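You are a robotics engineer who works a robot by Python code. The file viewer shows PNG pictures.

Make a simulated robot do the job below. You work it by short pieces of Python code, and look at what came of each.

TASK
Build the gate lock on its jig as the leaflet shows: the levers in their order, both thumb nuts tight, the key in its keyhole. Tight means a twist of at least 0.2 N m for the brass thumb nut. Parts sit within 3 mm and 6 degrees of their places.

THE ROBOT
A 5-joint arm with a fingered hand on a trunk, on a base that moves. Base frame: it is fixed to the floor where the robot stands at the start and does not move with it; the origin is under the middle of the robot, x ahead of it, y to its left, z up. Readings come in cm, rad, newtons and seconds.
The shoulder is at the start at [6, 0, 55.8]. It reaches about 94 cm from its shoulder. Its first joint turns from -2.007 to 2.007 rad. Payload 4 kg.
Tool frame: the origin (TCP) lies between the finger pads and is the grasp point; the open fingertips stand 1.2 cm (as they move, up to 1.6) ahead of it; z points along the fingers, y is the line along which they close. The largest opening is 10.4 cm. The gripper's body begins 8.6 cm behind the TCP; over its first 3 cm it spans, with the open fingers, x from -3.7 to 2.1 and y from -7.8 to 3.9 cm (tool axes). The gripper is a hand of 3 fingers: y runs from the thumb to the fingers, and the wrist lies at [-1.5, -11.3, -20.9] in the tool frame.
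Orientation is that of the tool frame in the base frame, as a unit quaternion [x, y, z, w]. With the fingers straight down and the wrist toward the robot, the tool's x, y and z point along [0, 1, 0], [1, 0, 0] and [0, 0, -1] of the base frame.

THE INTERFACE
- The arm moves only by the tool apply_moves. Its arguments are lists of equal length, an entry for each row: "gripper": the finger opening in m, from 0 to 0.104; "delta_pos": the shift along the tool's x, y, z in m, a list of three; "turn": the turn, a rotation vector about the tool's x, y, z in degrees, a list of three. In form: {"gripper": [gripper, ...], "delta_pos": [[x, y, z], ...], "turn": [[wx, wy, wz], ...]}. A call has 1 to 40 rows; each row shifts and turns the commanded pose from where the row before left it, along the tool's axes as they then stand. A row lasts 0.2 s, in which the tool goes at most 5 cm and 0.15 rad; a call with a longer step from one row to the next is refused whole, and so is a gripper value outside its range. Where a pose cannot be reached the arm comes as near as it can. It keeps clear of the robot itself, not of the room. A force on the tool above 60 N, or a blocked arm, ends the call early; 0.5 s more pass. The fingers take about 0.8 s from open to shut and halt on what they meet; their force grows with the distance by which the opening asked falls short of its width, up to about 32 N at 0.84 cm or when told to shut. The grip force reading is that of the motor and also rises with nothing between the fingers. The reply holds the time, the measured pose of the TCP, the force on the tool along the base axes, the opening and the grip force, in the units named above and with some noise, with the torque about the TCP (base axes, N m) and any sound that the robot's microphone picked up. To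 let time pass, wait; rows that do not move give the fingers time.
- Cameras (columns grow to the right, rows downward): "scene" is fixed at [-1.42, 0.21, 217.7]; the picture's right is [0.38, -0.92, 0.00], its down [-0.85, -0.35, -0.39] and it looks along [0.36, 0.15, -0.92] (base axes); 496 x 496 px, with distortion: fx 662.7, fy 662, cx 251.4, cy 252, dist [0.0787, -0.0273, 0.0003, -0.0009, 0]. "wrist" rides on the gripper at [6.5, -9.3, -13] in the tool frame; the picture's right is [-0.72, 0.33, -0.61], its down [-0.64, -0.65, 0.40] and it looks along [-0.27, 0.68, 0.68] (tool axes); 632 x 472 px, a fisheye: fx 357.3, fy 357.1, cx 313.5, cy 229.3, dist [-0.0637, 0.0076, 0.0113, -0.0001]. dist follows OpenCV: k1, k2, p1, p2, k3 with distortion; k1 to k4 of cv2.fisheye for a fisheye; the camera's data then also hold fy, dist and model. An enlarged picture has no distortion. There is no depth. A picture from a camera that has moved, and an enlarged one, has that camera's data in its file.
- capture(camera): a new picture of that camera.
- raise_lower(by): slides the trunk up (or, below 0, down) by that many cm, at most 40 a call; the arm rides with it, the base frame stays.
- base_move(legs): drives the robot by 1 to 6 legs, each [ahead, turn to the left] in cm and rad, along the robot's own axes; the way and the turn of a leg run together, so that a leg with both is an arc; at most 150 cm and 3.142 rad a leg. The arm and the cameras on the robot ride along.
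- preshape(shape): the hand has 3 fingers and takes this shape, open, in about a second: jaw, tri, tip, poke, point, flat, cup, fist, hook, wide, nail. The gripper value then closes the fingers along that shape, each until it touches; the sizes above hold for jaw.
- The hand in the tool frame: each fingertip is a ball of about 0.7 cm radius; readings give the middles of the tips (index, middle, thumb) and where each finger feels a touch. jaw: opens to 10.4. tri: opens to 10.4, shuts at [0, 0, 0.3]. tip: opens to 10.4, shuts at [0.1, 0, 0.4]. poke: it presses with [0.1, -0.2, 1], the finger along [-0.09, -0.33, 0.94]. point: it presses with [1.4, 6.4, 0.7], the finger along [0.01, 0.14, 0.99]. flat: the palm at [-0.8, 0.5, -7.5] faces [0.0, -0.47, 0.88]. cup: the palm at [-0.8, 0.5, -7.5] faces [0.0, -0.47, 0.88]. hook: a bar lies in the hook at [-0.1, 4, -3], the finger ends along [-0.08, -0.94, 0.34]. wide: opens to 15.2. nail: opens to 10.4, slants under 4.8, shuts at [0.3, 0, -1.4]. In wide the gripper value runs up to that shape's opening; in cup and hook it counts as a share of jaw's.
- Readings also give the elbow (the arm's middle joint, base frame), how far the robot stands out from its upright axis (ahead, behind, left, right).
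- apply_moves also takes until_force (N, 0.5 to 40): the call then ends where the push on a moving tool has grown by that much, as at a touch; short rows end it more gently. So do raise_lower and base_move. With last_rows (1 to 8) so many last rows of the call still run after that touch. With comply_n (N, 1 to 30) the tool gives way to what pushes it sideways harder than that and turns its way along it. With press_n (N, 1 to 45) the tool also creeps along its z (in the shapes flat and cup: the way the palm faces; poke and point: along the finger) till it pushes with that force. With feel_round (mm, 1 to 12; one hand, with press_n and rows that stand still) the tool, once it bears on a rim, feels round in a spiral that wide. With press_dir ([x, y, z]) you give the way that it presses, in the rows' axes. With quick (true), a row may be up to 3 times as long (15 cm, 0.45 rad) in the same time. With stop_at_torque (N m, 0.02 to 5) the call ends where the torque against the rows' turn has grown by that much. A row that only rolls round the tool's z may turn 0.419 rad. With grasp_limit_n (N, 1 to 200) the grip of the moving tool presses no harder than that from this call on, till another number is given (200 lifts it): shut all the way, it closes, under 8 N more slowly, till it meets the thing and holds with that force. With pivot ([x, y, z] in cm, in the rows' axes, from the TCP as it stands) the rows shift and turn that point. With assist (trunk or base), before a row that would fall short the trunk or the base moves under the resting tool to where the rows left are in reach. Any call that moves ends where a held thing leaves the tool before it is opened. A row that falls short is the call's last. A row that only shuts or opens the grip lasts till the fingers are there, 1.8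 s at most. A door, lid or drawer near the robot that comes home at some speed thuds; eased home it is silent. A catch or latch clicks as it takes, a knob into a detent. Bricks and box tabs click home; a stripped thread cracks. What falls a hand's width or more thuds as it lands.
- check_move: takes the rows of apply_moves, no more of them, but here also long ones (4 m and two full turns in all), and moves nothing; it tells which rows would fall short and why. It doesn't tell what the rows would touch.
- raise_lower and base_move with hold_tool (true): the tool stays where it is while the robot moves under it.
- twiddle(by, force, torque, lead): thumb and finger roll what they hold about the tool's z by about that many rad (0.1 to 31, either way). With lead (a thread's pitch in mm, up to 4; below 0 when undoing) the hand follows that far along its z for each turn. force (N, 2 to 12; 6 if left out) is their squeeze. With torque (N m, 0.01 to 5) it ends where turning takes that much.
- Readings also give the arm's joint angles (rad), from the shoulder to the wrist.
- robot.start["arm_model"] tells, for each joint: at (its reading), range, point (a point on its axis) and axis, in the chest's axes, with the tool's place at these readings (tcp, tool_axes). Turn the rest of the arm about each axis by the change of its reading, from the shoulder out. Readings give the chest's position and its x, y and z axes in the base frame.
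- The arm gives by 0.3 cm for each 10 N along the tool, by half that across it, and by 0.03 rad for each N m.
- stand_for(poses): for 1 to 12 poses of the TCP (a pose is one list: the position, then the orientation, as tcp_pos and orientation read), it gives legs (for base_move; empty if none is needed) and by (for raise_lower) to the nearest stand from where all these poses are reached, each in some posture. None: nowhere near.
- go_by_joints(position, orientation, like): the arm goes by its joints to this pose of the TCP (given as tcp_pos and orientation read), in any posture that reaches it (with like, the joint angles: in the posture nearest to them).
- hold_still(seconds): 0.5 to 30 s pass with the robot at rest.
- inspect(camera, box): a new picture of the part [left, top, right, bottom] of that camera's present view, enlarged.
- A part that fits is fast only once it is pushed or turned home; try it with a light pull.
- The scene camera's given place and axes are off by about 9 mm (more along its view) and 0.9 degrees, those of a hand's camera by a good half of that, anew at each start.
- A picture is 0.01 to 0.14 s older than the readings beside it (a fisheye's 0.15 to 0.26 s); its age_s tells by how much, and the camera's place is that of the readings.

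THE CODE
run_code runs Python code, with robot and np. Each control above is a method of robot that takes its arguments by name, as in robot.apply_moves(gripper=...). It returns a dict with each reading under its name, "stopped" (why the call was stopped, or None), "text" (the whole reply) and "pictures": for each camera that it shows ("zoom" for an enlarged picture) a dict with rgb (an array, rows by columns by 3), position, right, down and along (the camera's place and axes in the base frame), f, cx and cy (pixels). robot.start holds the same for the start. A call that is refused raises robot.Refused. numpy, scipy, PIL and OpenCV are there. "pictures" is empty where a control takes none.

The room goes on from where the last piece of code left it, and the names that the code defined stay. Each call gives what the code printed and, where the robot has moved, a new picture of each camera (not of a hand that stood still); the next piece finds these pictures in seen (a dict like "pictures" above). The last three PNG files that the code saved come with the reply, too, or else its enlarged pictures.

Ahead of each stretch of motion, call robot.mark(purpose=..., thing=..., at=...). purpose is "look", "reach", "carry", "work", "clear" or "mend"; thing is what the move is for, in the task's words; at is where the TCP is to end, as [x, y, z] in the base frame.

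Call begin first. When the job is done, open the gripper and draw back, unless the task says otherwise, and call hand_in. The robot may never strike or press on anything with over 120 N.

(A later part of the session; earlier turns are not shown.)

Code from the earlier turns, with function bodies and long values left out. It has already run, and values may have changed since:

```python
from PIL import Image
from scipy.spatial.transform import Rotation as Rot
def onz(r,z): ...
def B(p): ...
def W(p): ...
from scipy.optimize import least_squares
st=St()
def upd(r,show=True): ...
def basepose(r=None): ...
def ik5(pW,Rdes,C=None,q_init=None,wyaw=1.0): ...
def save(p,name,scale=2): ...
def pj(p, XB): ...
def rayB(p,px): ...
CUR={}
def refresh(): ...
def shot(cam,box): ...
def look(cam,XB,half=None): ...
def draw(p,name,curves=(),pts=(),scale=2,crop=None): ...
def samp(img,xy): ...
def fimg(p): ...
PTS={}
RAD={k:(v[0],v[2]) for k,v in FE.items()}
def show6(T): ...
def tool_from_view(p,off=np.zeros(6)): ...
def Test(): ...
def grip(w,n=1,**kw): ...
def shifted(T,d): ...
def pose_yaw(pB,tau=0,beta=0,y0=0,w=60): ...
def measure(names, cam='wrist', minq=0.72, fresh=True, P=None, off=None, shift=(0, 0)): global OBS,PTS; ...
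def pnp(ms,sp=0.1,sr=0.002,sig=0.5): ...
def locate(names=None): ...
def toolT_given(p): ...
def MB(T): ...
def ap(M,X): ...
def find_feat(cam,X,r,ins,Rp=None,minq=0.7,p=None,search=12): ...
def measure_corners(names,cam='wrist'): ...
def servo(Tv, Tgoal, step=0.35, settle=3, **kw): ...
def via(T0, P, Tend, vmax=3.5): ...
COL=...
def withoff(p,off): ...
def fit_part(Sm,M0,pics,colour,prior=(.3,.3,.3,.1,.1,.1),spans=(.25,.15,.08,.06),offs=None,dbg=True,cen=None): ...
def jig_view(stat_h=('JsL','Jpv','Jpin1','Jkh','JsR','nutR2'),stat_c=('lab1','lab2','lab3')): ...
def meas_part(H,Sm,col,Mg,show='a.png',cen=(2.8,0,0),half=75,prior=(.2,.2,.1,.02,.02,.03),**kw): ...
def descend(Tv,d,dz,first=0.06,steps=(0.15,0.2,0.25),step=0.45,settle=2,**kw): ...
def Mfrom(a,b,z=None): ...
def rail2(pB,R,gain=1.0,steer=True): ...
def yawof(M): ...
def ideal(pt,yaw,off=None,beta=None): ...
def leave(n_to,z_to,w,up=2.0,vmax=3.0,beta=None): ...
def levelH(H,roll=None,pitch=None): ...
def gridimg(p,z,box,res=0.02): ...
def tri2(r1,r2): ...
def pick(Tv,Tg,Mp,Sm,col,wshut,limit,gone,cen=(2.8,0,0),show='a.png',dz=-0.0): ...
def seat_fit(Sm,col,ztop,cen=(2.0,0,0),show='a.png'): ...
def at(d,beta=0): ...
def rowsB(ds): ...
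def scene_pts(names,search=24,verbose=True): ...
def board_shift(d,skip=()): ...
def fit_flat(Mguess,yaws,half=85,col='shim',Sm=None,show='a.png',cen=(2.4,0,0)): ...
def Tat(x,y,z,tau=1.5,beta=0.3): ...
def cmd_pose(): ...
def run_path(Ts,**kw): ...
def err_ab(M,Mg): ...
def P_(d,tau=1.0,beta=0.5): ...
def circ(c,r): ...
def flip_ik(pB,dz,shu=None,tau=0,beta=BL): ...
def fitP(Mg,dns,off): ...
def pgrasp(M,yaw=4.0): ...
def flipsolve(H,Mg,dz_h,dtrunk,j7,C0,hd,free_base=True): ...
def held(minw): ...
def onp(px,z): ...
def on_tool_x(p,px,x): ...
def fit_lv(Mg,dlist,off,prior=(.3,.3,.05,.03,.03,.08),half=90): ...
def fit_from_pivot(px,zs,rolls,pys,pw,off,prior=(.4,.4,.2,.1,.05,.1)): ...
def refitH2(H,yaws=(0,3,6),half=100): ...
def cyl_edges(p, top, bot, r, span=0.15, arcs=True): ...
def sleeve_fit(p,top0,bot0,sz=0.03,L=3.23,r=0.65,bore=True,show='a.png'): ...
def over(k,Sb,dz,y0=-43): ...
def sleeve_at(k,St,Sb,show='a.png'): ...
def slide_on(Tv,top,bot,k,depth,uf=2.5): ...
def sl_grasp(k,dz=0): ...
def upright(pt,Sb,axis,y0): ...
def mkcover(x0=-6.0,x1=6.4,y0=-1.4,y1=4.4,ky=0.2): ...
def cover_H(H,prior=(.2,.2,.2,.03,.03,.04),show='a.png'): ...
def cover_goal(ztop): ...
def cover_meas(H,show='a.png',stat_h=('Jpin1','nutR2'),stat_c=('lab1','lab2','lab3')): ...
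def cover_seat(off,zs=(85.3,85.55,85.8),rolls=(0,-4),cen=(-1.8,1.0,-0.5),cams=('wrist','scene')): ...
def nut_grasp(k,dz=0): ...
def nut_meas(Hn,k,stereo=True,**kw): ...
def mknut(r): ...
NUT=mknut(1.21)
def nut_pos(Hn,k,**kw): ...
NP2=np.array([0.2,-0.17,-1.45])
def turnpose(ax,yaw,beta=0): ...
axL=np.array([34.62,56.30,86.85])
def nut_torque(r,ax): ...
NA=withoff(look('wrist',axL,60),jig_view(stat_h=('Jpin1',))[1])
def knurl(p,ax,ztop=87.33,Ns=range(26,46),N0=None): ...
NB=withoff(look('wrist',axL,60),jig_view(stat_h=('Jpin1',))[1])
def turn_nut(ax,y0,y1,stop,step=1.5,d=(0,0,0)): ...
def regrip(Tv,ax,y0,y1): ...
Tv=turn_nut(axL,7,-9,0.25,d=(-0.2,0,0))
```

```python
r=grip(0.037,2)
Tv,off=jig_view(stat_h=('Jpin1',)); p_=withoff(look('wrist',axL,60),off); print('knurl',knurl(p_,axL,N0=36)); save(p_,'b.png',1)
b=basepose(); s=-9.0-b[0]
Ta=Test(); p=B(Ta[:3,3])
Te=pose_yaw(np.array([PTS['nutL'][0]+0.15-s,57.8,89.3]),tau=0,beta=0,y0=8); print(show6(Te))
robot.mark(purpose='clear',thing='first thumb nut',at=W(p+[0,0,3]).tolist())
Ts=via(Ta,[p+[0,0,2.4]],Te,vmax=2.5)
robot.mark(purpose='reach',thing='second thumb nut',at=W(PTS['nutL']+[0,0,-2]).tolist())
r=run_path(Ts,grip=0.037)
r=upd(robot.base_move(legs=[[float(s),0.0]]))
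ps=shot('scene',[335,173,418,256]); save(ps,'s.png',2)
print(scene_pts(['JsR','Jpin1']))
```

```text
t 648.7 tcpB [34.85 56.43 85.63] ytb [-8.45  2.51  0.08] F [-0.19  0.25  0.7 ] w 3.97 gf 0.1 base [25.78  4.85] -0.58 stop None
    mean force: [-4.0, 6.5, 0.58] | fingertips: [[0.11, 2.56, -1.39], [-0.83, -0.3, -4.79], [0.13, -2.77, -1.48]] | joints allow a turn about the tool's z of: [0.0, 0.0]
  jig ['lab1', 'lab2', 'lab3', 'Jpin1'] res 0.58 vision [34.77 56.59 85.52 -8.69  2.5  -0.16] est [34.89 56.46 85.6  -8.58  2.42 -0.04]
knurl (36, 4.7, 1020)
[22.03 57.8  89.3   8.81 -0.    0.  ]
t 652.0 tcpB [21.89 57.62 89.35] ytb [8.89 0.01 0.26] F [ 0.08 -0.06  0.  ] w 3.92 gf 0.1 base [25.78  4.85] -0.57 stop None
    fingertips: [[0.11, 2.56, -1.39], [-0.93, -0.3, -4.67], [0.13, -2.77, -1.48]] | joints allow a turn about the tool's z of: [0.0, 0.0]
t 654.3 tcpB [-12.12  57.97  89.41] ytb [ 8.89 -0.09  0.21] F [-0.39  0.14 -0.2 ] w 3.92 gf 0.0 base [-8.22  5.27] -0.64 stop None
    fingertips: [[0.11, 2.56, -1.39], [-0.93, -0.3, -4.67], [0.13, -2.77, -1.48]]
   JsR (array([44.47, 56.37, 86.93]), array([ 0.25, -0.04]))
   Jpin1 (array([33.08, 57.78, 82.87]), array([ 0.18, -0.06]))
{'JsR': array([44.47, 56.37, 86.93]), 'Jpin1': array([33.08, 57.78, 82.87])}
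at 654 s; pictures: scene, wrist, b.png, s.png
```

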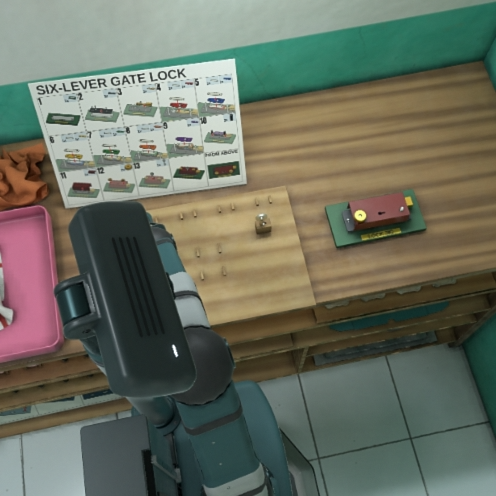

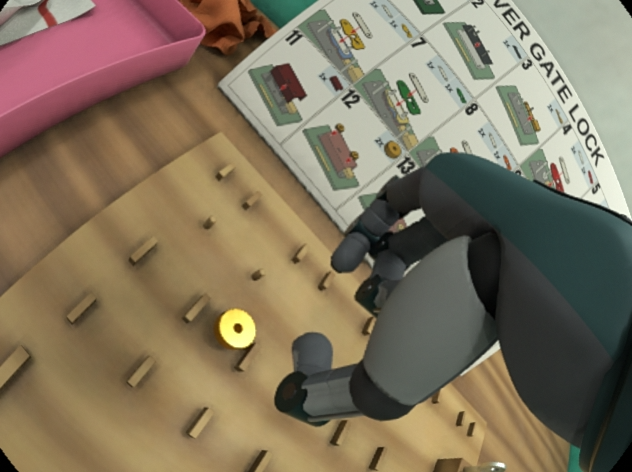

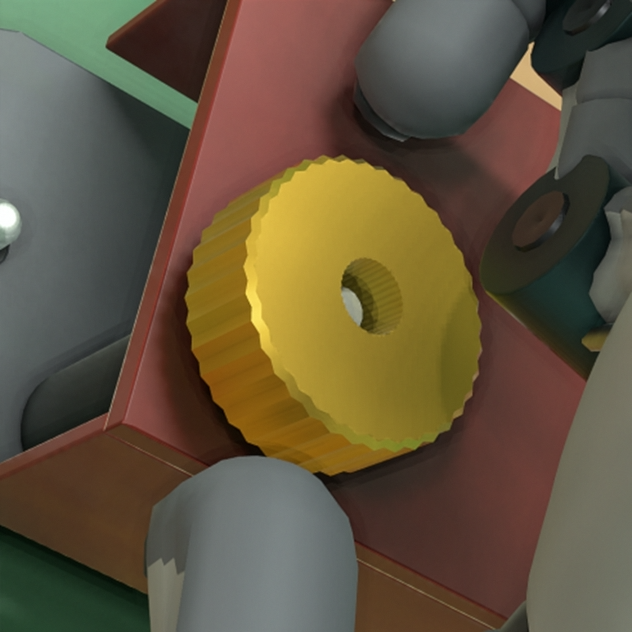

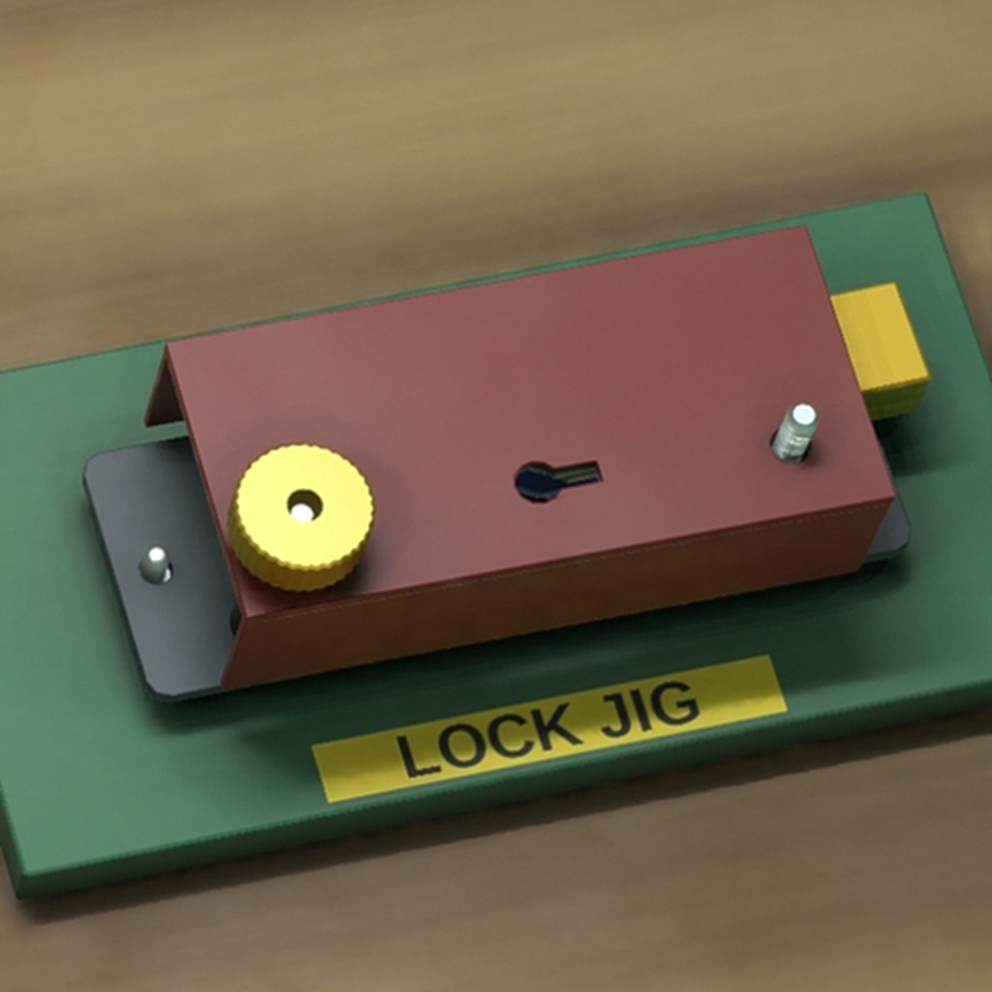

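```python
def jig_remeasure():
    ms=measure_corners(('lab1','lab2','lab3'),cam='scene')
    for k,p,px in ms:
        X=onz(rayB(p,px),PTS[k][2]); print(k,X,(X-PTS[k])[:2]); PTS[k]=X
    for k,X in scene_pts(['JsR','Jpin1'],search=12).items(): PTS[k]=X
jig_remeasure()
f=find_feat('scene',np.array([34.85,56.25,87.33]),0.32,0,search=12,minq=0.5); X=onz(rayB(f[0],f[1]),87.33); print('nut1',X,f[3]); PTS['nut1']=X; RAD['nut1']=(0.32,0); PTS['JsL']=np.r_[X[:2],86.93]
Mcs=cover_seat(None,zs=(85.82,),rolls=(0,),cams=('scene',)); print(PTS['JsL'],PTS['JsR'])
```

```text
lab1 [35.33 54.05 81.22] [ 0.19 -0.05]
lab2 [35.34 52.84 81.22] [ 0.2  -0.05]
lab3 [44.36 52.92 81.22] [ 0.2  -0.01]
   JsR (array([44.47, 56.37, 86.93]), array([ 0.25, -0.04]))
   Jpin1 (array([33.08, 57.78, 82.87]), array([ 0.18, -0.06]))
nut1 [34.86 56.24 87.33] 0.975
205
  part rot [-0.71  0.13 -0.07] goal yaw 0.78 {'a': [-0.015, 0.083, 85.787], 'b': [-0.014, -0.06, 85.765]}
[34.86 56.24 86.93] [44.47 56.37 86.93]
at 654 s; pictures: a.png
```

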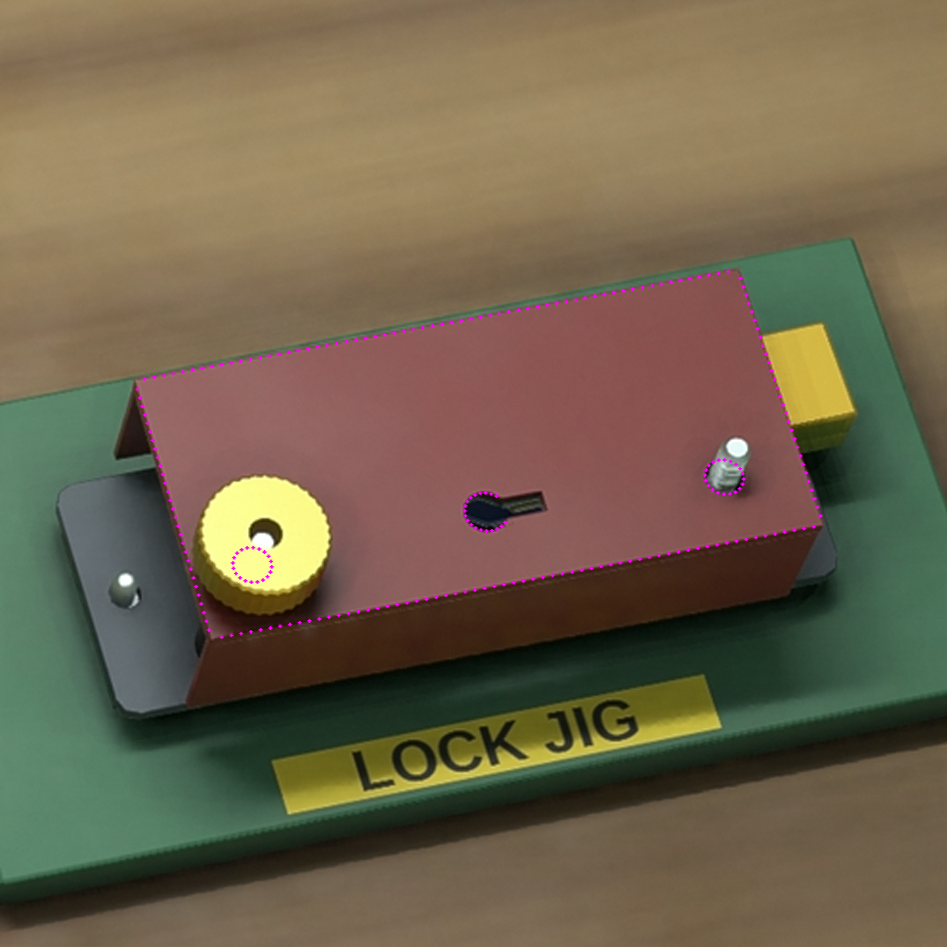

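```python
Tv,off=locate(['nutL'])
NO2=np.array([0.17,-0.08,-1.45])
Tg=nut_grasp('nutL'); Th=nut_grasp('nutL',1.5); print(show6(Tg))
q,Ta=ik5(Tv[:3,3],Tv[:3,:3]); Ta[:3,3]=Tv[:3,3]
r=run_path(via(Ta,[B(Th[:3,3])+[0,0,2.5]],Th,vmax=2.2),grip=0.037,settle=3)
Tv,off=locate(['nutL'])
r=servo(Tv,Tg,step=0.45,settle=1,until_force=3)
r=upd(robot.apply_moves(gripper=[0.0]*2,delta_pos=[[0,0,0]]*2,turn=[[0,0,0]]*2,grasp_limit_n=5)); st.grip=0.0
refresh(); Tt=toolT_given(CUR['wrist']); print(show6(Tt),show6(Test()))
pw=look('wrist',PTS['nutL'],60); f=find_feat('wrist',PTS['nutL'],0.32,0,p=pw,search=18); X=onz(rayB(pw,f[1]),82.35); print(X,f[3])
Mn=np.eye(4); Mn[:3,3]=X; Hn=np.linalg.inv(MB(Tt))@Mn; print('nut top in tool',Hn[:3,3])
M,E=fit_part(NUT,Mn,[pw],COL['nut'],prior=(.2,.2,.2,.08,.08,.001),spans=(.12,.08,.06))
draw(pw,'a.png',curves=[circ(X,1.21),circ(X,.32),circ(X-[0,0,1.05],1.29)],scale=1.5);
```

```text
loc 1 res 0.04 vision [-12.25  58.02  89.18   8.98   0.14   0.24] est [-12.05  58.    89.33   8.89   0.04   0.29]
[-12.75  58.09  80.39   9.65  -0.     0.  ]
t 655.9 tcpB [-12.69  58.15  82.03] ytb [ 9.51 -0.    0.  ] F [-0.42 -0.08  0.1 ] w 3.91 gf 0.0 base [-8.25  5.28] -0.66 stop None
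    mean force: [0.1, 0.29, -0.28] | fingertips: [[0.11, 2.56, -1.39], [-0.93, -0.3, -4.67], [0.13, -2.77, -1.48]] | joints allow a turn about the tool's z of: [0.0, 0.0]
  loc 1 res 0.02 vision [-12.67  58.14  81.95   9.64  -0.09  -0.06] est [-12.67  58.17  81.99   9.53  -0.07   0.08]
t 657.6 tcpB [-12.61  57.93  80.58] ytb [ 9.51  0.04 -0.11] F [ 1.31 -1.99  1.1 ] w 3.66 gf 0.0 base [-8.24  5.26] -0.66 stop stopped in row 5: the force on the tool changed by as much as was asked; the commanded pose now lies on the row's line, as far along as the tool got
    fingertips: [[0.01, 2.48, -1.44], [-0.93, -0.3, -4.67], [0.03, -2.59, -1.5]] | touch: [[0.36, 4.63, -1.42], -, -] | joints allow a turn about the tool's z of: [0.0, 0.0] | stopped in row 5: the force on the tool changed by as much as was asked; the commanded pose now lies on the row's line, as far along as the tool got
t 659.3 tcpB [-12.62  57.97  80.56] ytb [ 9.51 -0.11 -0.04] F [-0.09 -0.3   1.  ] w 1.89 gf 5.4 base [-8.26  5.27] -0.66 stop None
    mean force: [-0.01, -0.3, 0.12] | fingertips: [[0.31, 1.77, -1.31], [-0.88, -0.32, -5.37], [0.25, -1.91, -1.51]] | touch: [[0.24, 1.21, -1.23], -, [0.35, -1.28, -1.48]] | joints allow a turn about the tool's z of: [0.0, 0.0]
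[-12.6   57.97  80.51   9.55  -0.03  -0.03] [-12.6   58.    80.55   9.53  -0.07  -0.1 ]
[-12.84  57.91  82.35] 1.0
nut top in tool [ 0.24 -0.02 -1.84]
  edges [158] of 160 inl 0.78 med 0.9 pos [-12.91  57.78  82.5 ] rot [-0.97 -0.39  0.  ]
at 659 s; pictures: scene, wrist, a.png
```

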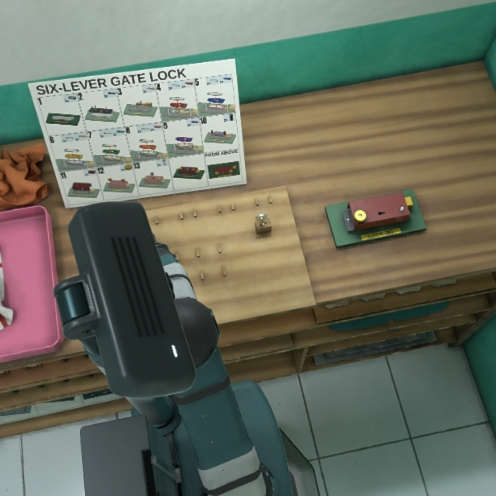

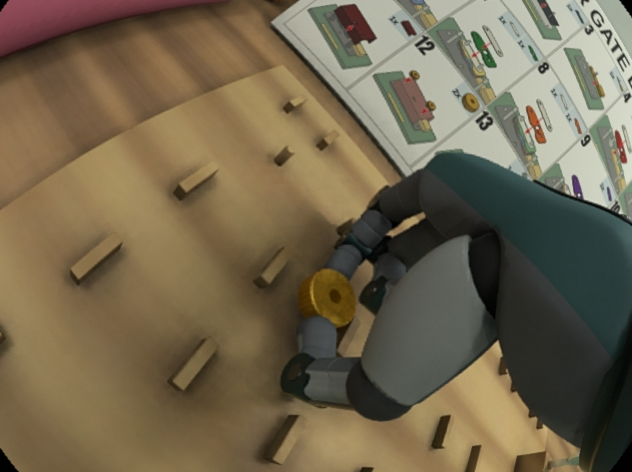

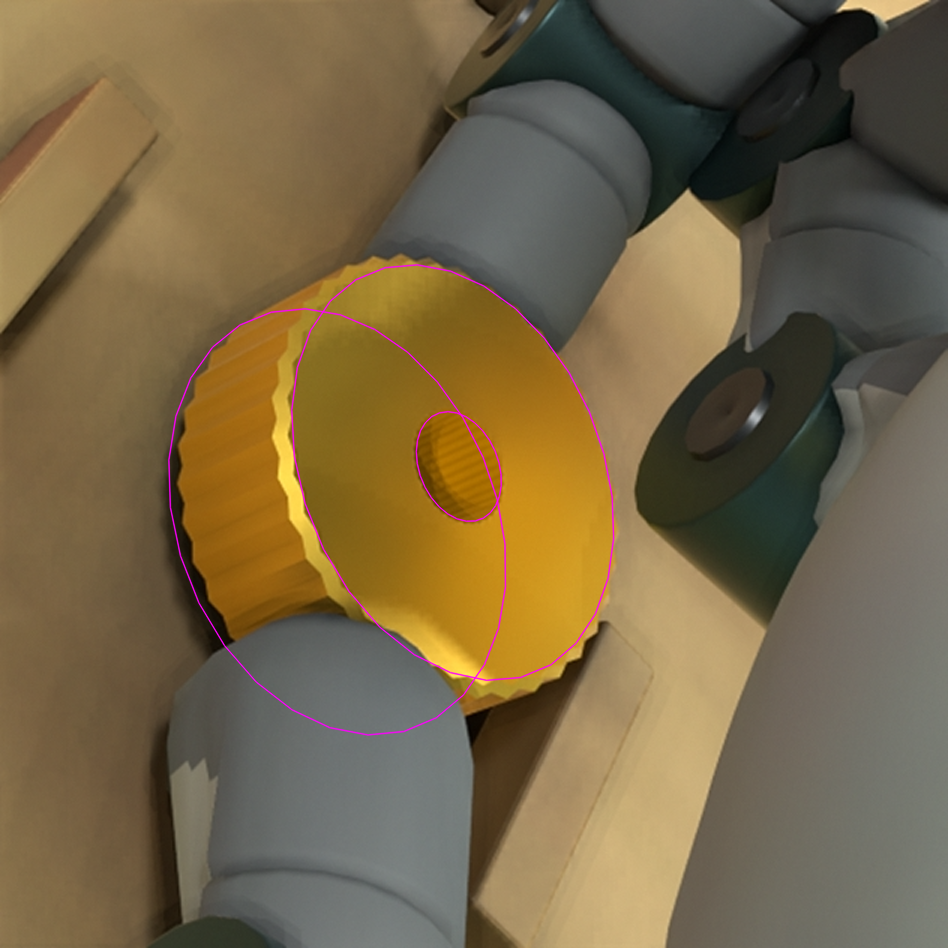

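```python
Nb=ap(Hn,[0,0,-1.48])
Th=shifted(over('JsR',Nb,0.75,-42),[0,-0.08,0.1]); pe=B(Th[:3,3]); print(show6(Th))
robot.mark(purpose='carry',thing='second thumb nut',at=over('JsR',Nb,-0.6,-42)[:3,3].tolist())
Ta=Test(); p=B(Ta[:3,3])
Ts=via(Ta,[p+[0.2,0,3.0],np.array([11,57.5,90.0]),np.array([pe[0]-4,pe[1]+.1,88.8])],Th,vmax=4.6); print(len(Ts))
r=run_path(Ts,grip=0.0,settle=4)
SH=('Jpin1','nut1')
Tv,M=nut_pos(Hn,'JsR',stat_h=SH)
```

```text
[ 44.66  56.13  87.42 -43.86  -0.     0.  ]
22
t 664.5 tcpB [44.6  56.17 87.39] ytb [-43.77  -0.09   0.07] F [-0.02  0.5   0.  ] w 1.87 gf 4.9 base [-8.24  5.28] -0.66 stop None
    mean force: [0.13, -0.05, -0.22] | fingertips: [[0.31, 1.77, -1.31], [-0.88, -0.18, -5.68], [0.25, -1.91, -1.51]] | touch: [[0.26, 1.2, -1.28], -, [0.34, -1.29, -1.48]] | joints allow a turn about the tool's z of: [0.0, 0.0]
  jig ['lab1', 'lab2', 'lab3', 'Jpin1', 'nut1'] res 0.52 vision [ 44.62  56.3   87.25 -43.61  -0.08   0.01] est [ 44.67  56.16  87.37 -43.71  -0.11   0.08]
  top [44.4  56.5  89.09] err [-0.07  0.13] axis [-0.01  0.03  1.  ] in hand [ 0.29 -0.01 -1.84] | if on the stud: top z 89.044 miss [-0.02  0.14]
at 665 s; pictures: scene, wrist, a.png
```

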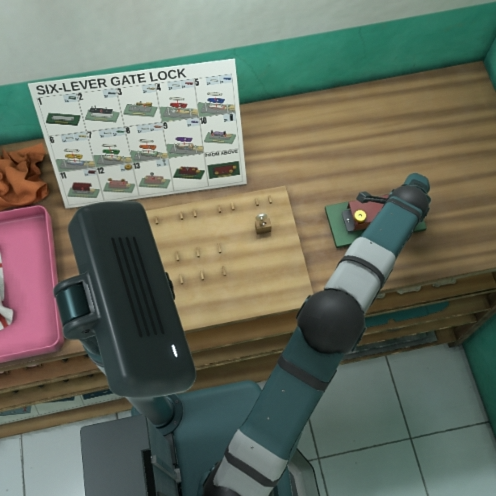

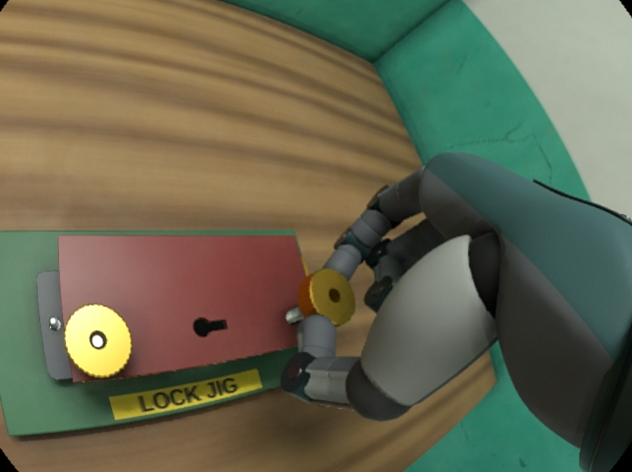

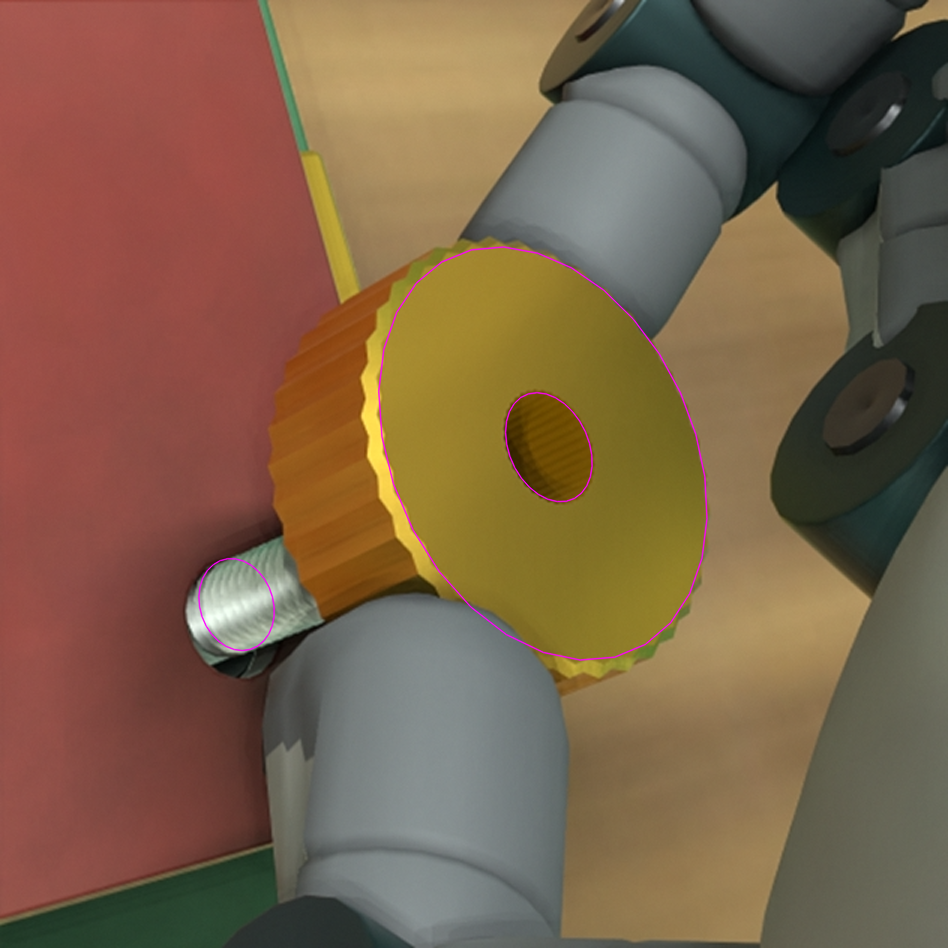

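```python
r=descend(Tv,[0.06,-0.14],0.42,first=0.12,steps=(0.15,),step=0.15,settle=4,until_force=2.0)
Tv,M=nut_pos(Hn,'JsR',stat_h=SH); e=(M[:3,3]-PTS['JsR'])
if np.hypot(*e[:2])<0.1:
    Image.open('a.png').save('b.png')
    r=descend(Tv,-e[:2],e[2]-0.72,first=0.1,steps=(0.1,0.1,0.1,0.1),step=0.11,settle=0,until_force=2.0)
    Tv,M=nut_pos(Hn,'JsR',stat_h=SH)
```

```text
t 666.9 tcpB [44.75 55.95 86.98] ytb [-43.93  -0.17   0.15] F [-0.08  0.06 -0.5 ] w 1.87 gf 5.1 base [-8.25  5.28] -0.66 stop None
    mean force: [0.15, 0.26, -0.38] | fingertips: [[0.31, 1.77, -1.31], [-0.88, -0.18, -5.68], [0.25, -1.91, -1.51]] | touch: [[0.31, 1.2, -1.35], -, [0.34, -1.3, -1.55]] | joints allow a turn about the tool's z of: [0.0, 0.0]
  jig ['lab1', 'lab2', 'lab3', 'Jpin1', 'nut1'] res 0.47 vision [ 44.8   56.16  86.8  -43.65  -0.17   0.  ] est [ 44.83  55.95  87.04 -43.75  -0.24   0.13]
  top [44.58 56.36 88.64] err [ 0.11 -0.01] axis [-0.01  0.03  1.  ] in hand [ 0.29 -0.01 -1.84] | if on the stud: top z 88.74 miss [ 0.   -0.03]
at 667 s; pictures: scene, wrist, a.png
```

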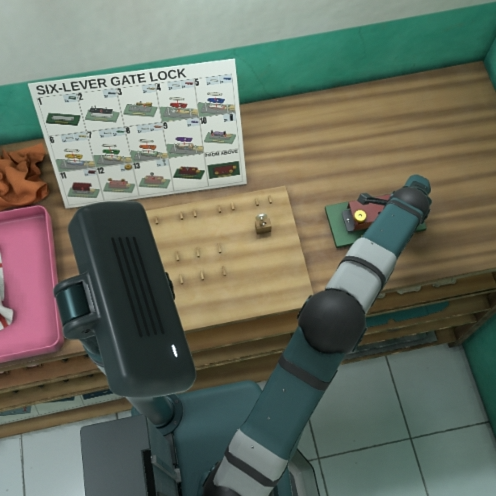

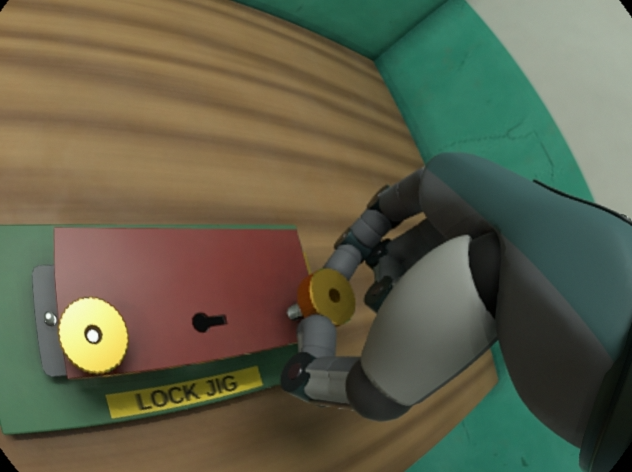

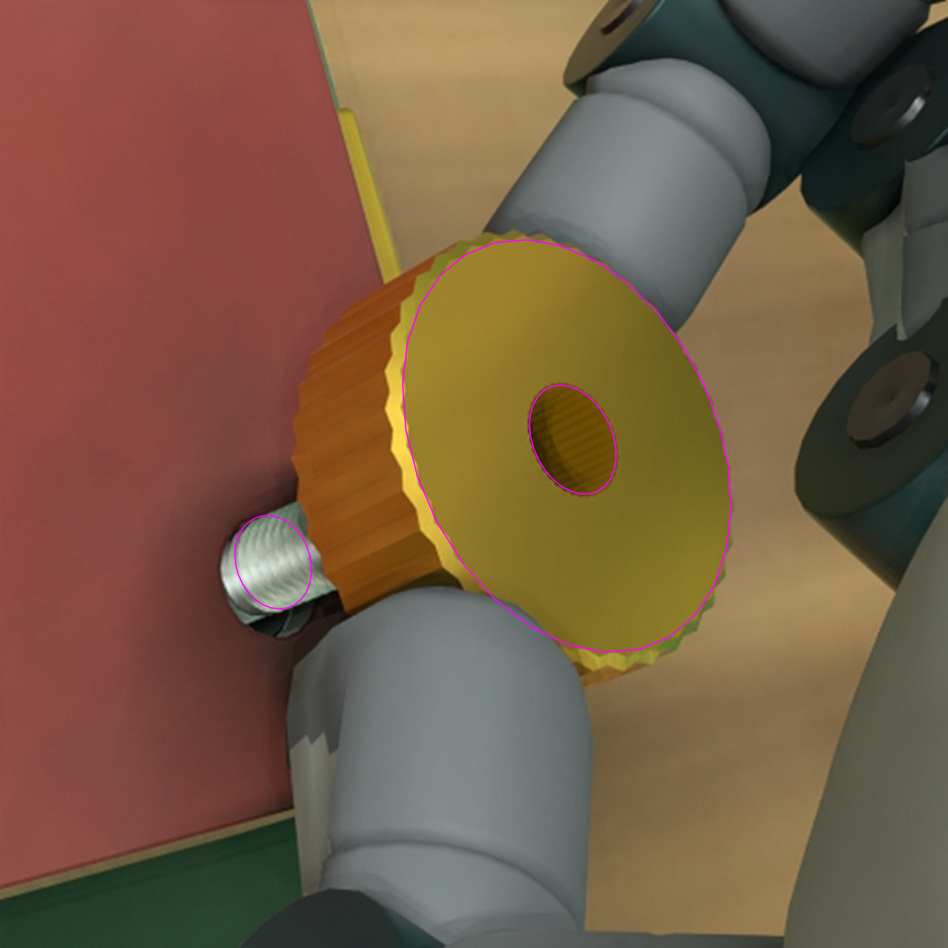

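```python
r=descend(Tv,[-0.11,0.01],0.95,first=0.05,steps=(0.07,0.08,0.1,0.1),step=0.11,settle=0,until_force=2.0)
Tv,M=nut_pos(Hn,'JsR',stat_h=SH)
```

```text
t 668.8 tcpB [44.38 55.8  86.7 ] ytb [-43.77  -0.26   0.22] F [-6.62 -5.41  5.1 ] w 1.42 gf 5.6 base [-8.36  5.31] -0.65 stop stopped in row 7: the force on the tool changed by as much as was asked; the commanded pose now lies on the row's line, as far along as the tool got
    fingertips: [[0.23, 1.28, -1.4], [-0.88, -0.18, -5.68], [0.29, -1.76, -1.38]] | touch: [[0.27, 1.1, -1.2], -, [0.42, -1.41, -0.67]] | joints allow a turn about the tool's z of: [0.0, 0.0] | stopped in row 7: the force on the tool changed by as much as was asked; the commanded pose now lies on the row's line, as far along as the tool got
  jig ['lab1', 'lab2', 'lab3', 'Jpin1', 'nut1'] res 14.53 vision [ 44.5   55.87  86.6  -43.52  -0.29   0.31] est [ 44.52  55.9   86.72 -43.72  -0.19   0.21]
  top [44.45 55.96 88.44] err [-0.02 -0.41] axis [-0.03 -0.01  1.  ] in hand [ 0.09  0.02 -1.84] | if on the stud: top z 88.368 miss [ 0.05 -0.4 ]
at 671 s; pictures: scene, wrist, a.png
```

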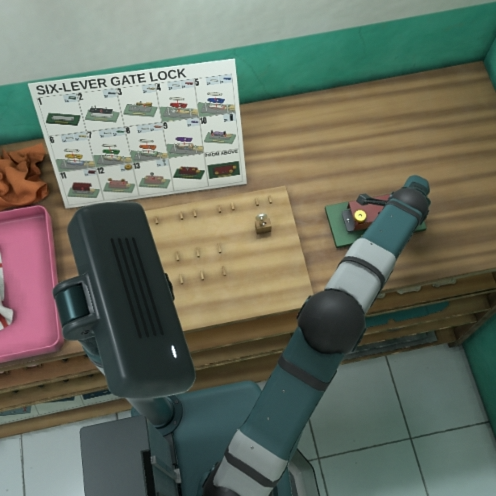

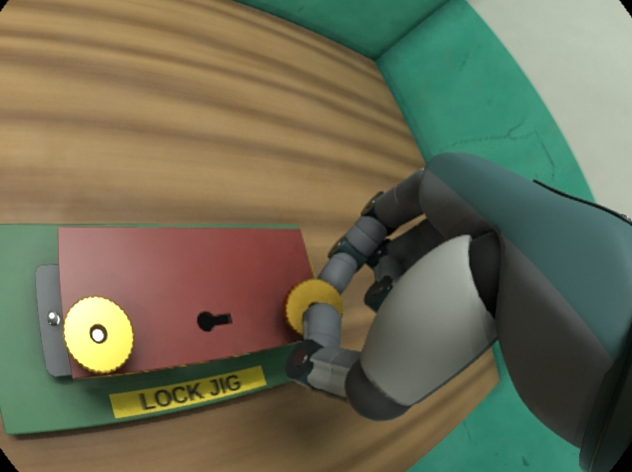

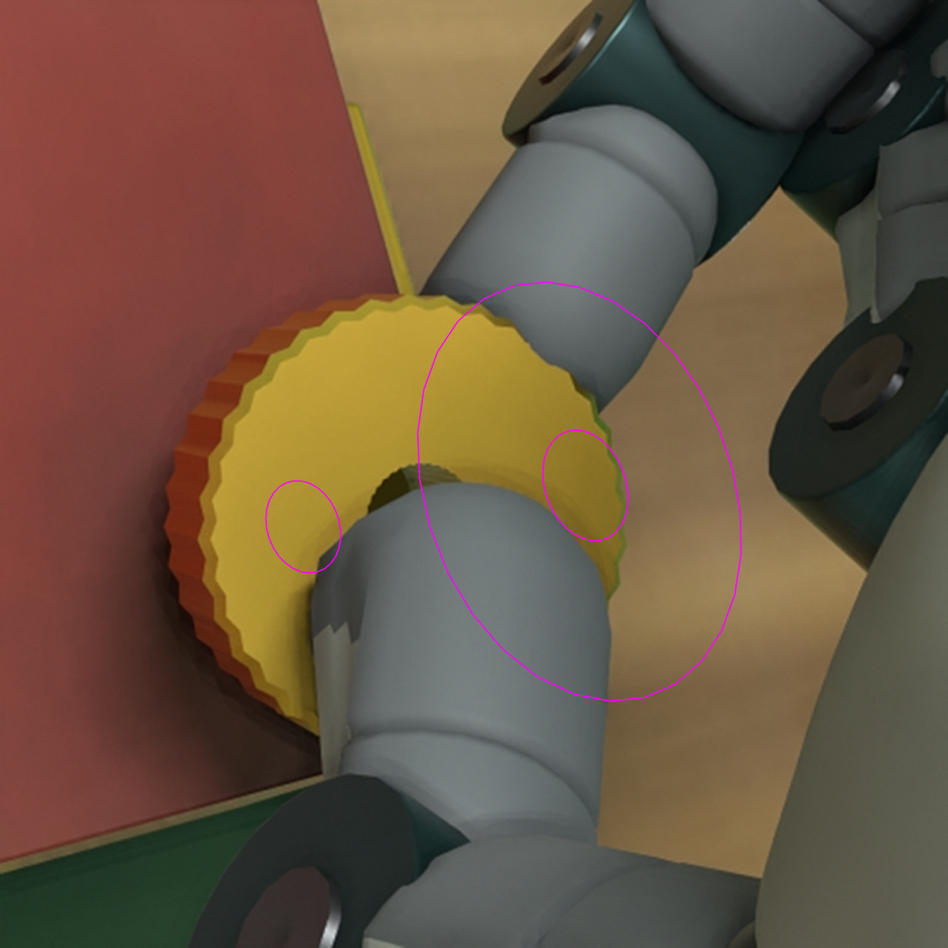

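```python
r=upd(robot.hold_still(seconds=0.5))
refresh(); ms=measure_corners(('lab1','lab2','lab3'))+measure(['Jpin1','nut1'],fresh=False); off,e=pnp(ms); print([m[0] for m in ms],e.round(1)); Tv=tool_from_view(CUR['wrist'],off); print(show6(Tv),show6(Test()))
pw=withoff(look('wrist',PTS['JsR']+[0,0,.7],60),off); save(pw,'z.png',1)
print([ap(MB(Tv),f).round(2) for f in st.r['fingertips']]); print([ap(MB(Tv),f).round(2) for f in st.r['touch'] if f])
ps=shot('scene',[335,173,418,256]); draw(ps,'s.png',pts=[pj(ps,PTS[k]) for k in ('lab1','lab2','lab3','Jpin1','nut1')],scale=2);
```

```text
t 674.5 tcpB [44.69 55.92 86.95] ytb [-43.93  -0.16  -0.01] F [1.33 0.18 5.  ] w 0.4 gf 4.8 base [-8.32  5.3 ] -0.66 stop None
    mean force: [0.5, -1.5, 5.18] | fingertips: [[0.36, 0.64, -1.49], [-0.78, -0.28, -5.6], [0.11, -1.21, -1.53]]
['lab1', 'lab2', 'lab3', 'nut1'] [[-1.5 -0.9]
 [-0.2  0.3]
 [ 0.2 -0.2]
 [ 0.6  0.4]]
[ 44.84  55.92  86.78 -43.85   0.7    0.1 ] [ 44.77  55.88  86.96 -43.85  -0.17  -0.07]
[array([45.04, 56.62, 88.27]), array([45.26, 55.14, 92.37]), array([43.94, 55.11, 88.31])]
Traceback (most recent call last):
  File "code252", line 4, in <module>
    print([ap(MB(Tv),f).round(2) for f in st.r['fingertips']]); print([ap(MB(Tv),f).round(2) for f in st.r['touch'] if f])
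                                                                                                      ~~~~^^^^^^^^^
KeyError: 'touch'
at 676 s; pictures: scene, wrist, z.png
```

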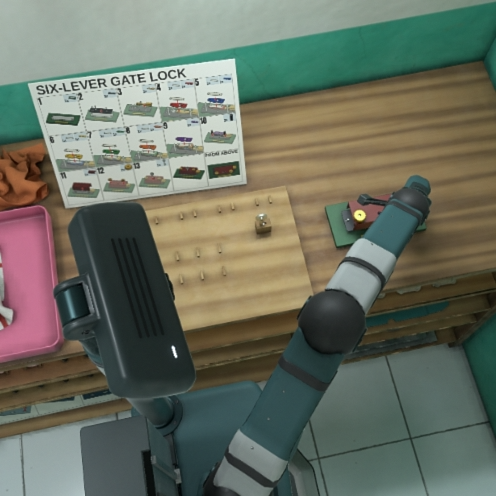

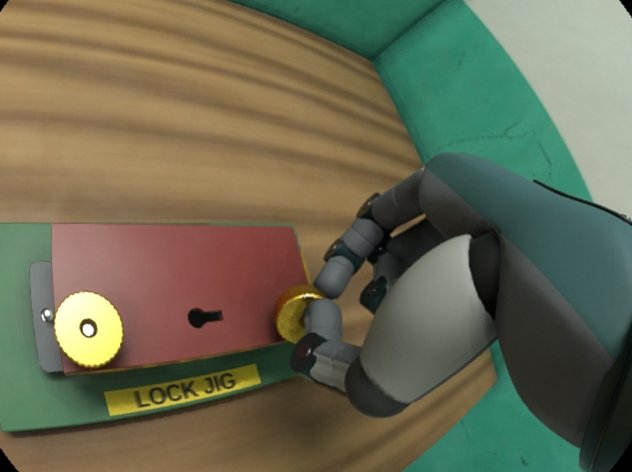

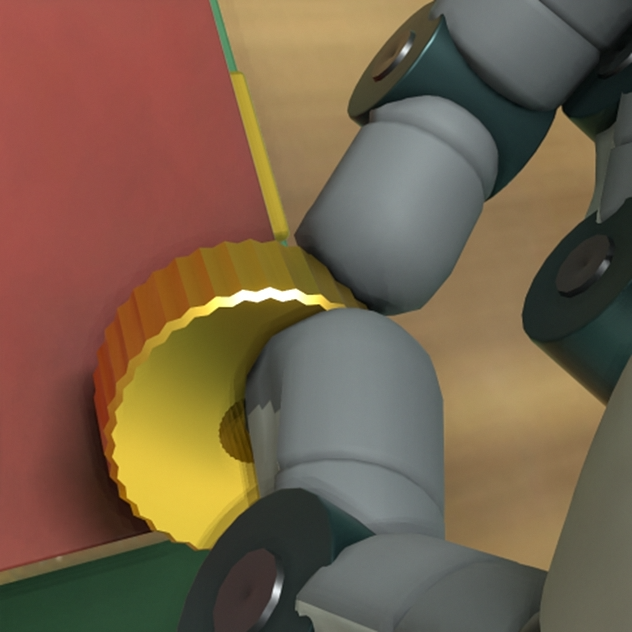

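```python
refresh(); pw=withoff(look('wrist',PTS['JsR']+[0,0,.7],60),None); save(pw,'z.png',1); save(CUR['wrist'],'w.png',2)
print(show6(toolT_given(CUR['wrist'])))
ps=shot('scene',[335,173,418,256]); draw(ps,'s.png',pts=[pj(ps,PTS[k]) for k in ('lab1','lab2','lab3','Jpin1','nut1')],scale=2);
```

```text
[ 44.8   55.95  87.02 -43.82  -0.16   0.05]
at 681 s; pictures: z.png, w.png, s.png
```

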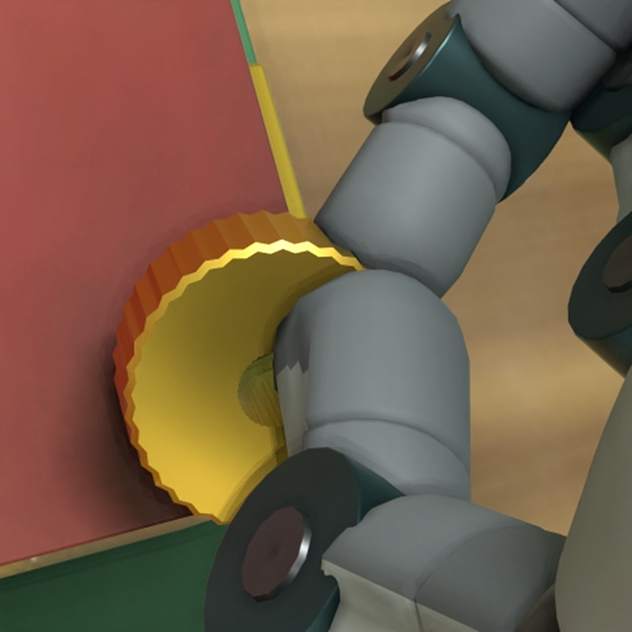

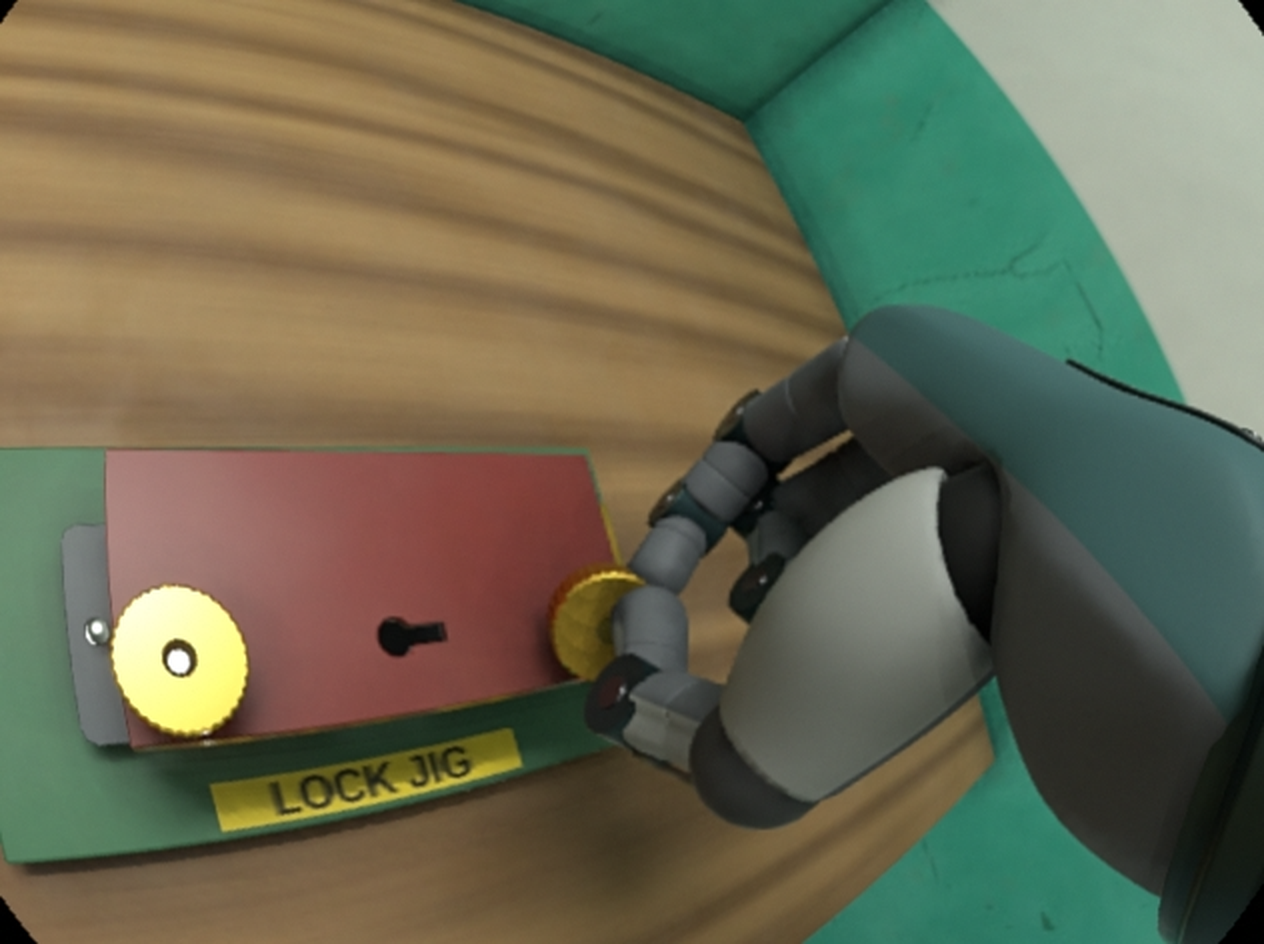

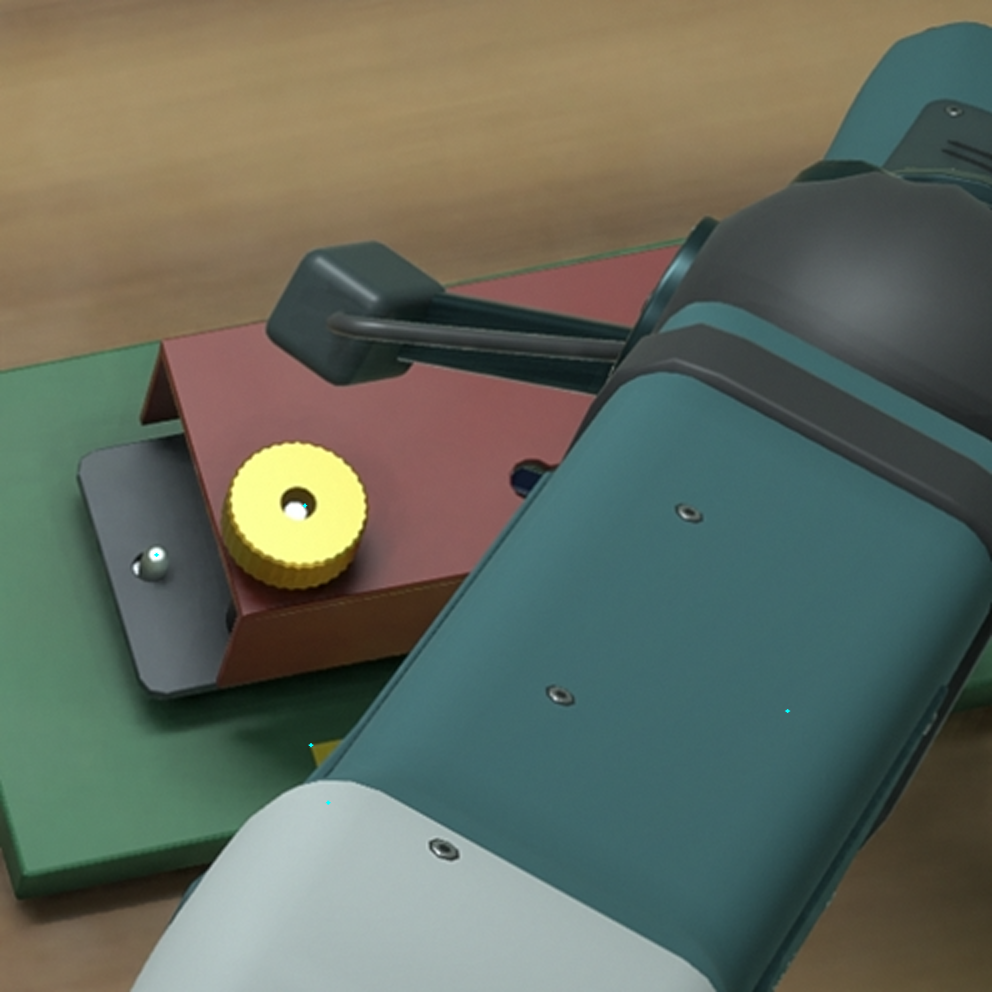

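```python
pts=np.array([(132,392),(136,430),(152,470),(180,503),(215,522),(140,350),(163,305),(200,272),(240,255),(280,248),(320,255),(355,269)],float)
bore=np.array([(239,392),(245,368),(262,355),(246,413),(268,427)],float)
def nutres(x):
    R=Rot.from_rotvec([x[3],x[4],0]).as_matrix(); e=[]
    for P,rr in ((pts,1.21),(bore,0.32)):
        for px in P:
            o,d=rayB(pw,px); t=((x[:3]-o)@R[:,2])/(d@R[:,2]); e.append(np.linalg.norm(o+t*d-x[:3])-rr)
    return np.array(e)
for x0 in ([44,56,87.5,0.5,-0.5],[44,56,87.5,0.8,-0.8],[44,56,87.5,0.2,-0.9],[44,56,87.5,0.7,-0.2]):
    s=least_squares(nutres,x0); R=Rot.from_rotvec([*s.x[3:],0]).as_matrix()
    print(s.x[:3],'axis',R[:,2],'tilt',np.degrees(np.arccos(R[2,2])).round(0),'rms',np.sqrt(np.mean(s.fun**2)).round(3),'bottom',s.x[:3]-1.5*R[:,2])
```

```text
[43.56 55.63 87.86] axis [-0.52 -0.38  0.76] tilt 40.0 rms 0.007 bottom [44.34 56.2  86.72]
[43.56 55.63 87.86] axis [-0.52 -0.38  0.76] tilt 40.0 rms 0.007 bottom [44.34 56.2  86.72]
[43.56 55.63 87.86] axis [-0.52 -0.38  0.76] tilt 40.0 rms 0.007 bottom [44.34 56.2  86.72]
[43.56 55.63 87.86] axis [-0.52 -0.38  0.76] tilt 40.0 rms 0.007 bottom [44.34 56.2  86.72]
at 681 s; pictures: none, as the robot has not moved
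```

```python
hh=np.array([0.807,0.59,0]); kk=np.array([-0.59,0.807,0])
p0=B(np.array(st.r['tcp_pos']))
robot.mark(purpose='mend',thing='second thumb nut',at=W(p0+1.0*hh+0.3*kk).tolist())
ds=rowsB([0.12*hh+0.04*kk]*5)
r=upd(robot.apply_moves(gripper=[0.0]*5,delta_pos=ds,turn=[[0,0,0]]*5,press_n=3,grasp_limit_n=2.5))
refresh(); pw=look('wrist',PTS['JsR']+[0,0,.7],60); save(pw,'z.png',1)
```

```text
t 682.6 tcpB [44.93 56.56 87.07] ytb [-43.77  -0.1    0.24] F [ 1.66 -6.96  2.4 ] w 0.01 gf 2.3 base [-8.32  5.29] -0.65 stop None
    fingertips: [[0.45, 0.48, -1.17], [-0.75, -0.38, -5.31], [0.18, -0.93, -1.47]] | touch: [[0.32, 0.17, -0.4], -, [0.07, -0.65, -0.84]] | joints allow a turn about the tool's z of: [0.0, 0.0]
at 683 s; pictures: scene, wrist, z.png
```

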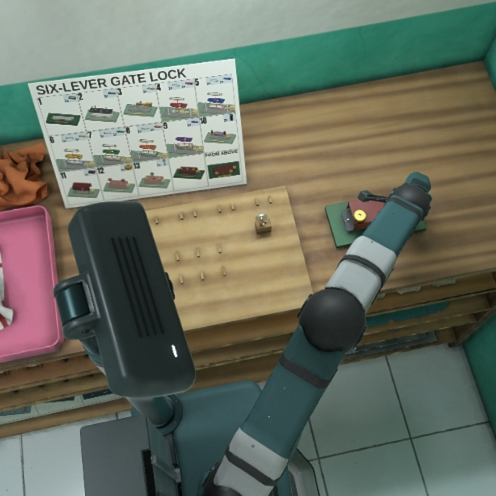

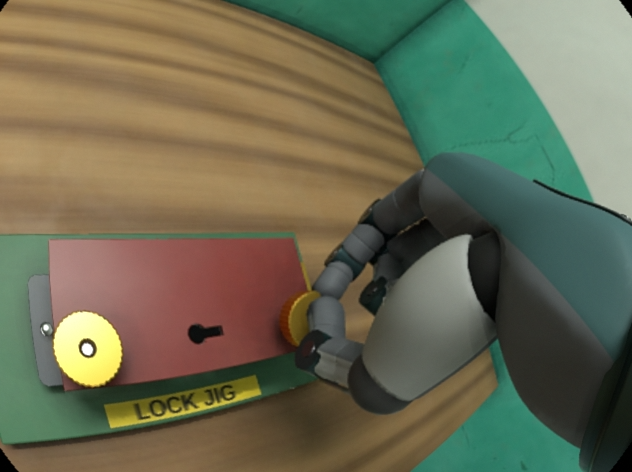

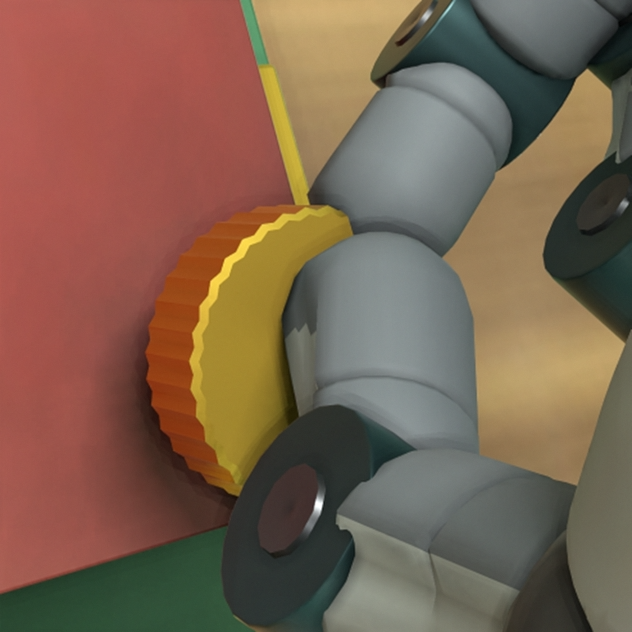

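```python
import inspect as _ins
refresh()
ax=np.array([44.35,56.4,87.0])
pw=look('wrist',ax,60); save(pw,'a.png',1)
ps=look('scene',ax,25); save(ps,'b.png',1)
save(CUR['wrist'],'c.png',1)
print(pw['rgb'].shape,ps['rgb'].shape)
print(NUT if not hasattr(NUT,'shape') else NUT.shape)
```

```text
(632, 632, 3) (496, 496, 3)
(160, 6)
at 687 s; pictures: a.png, b.png, c.png
```

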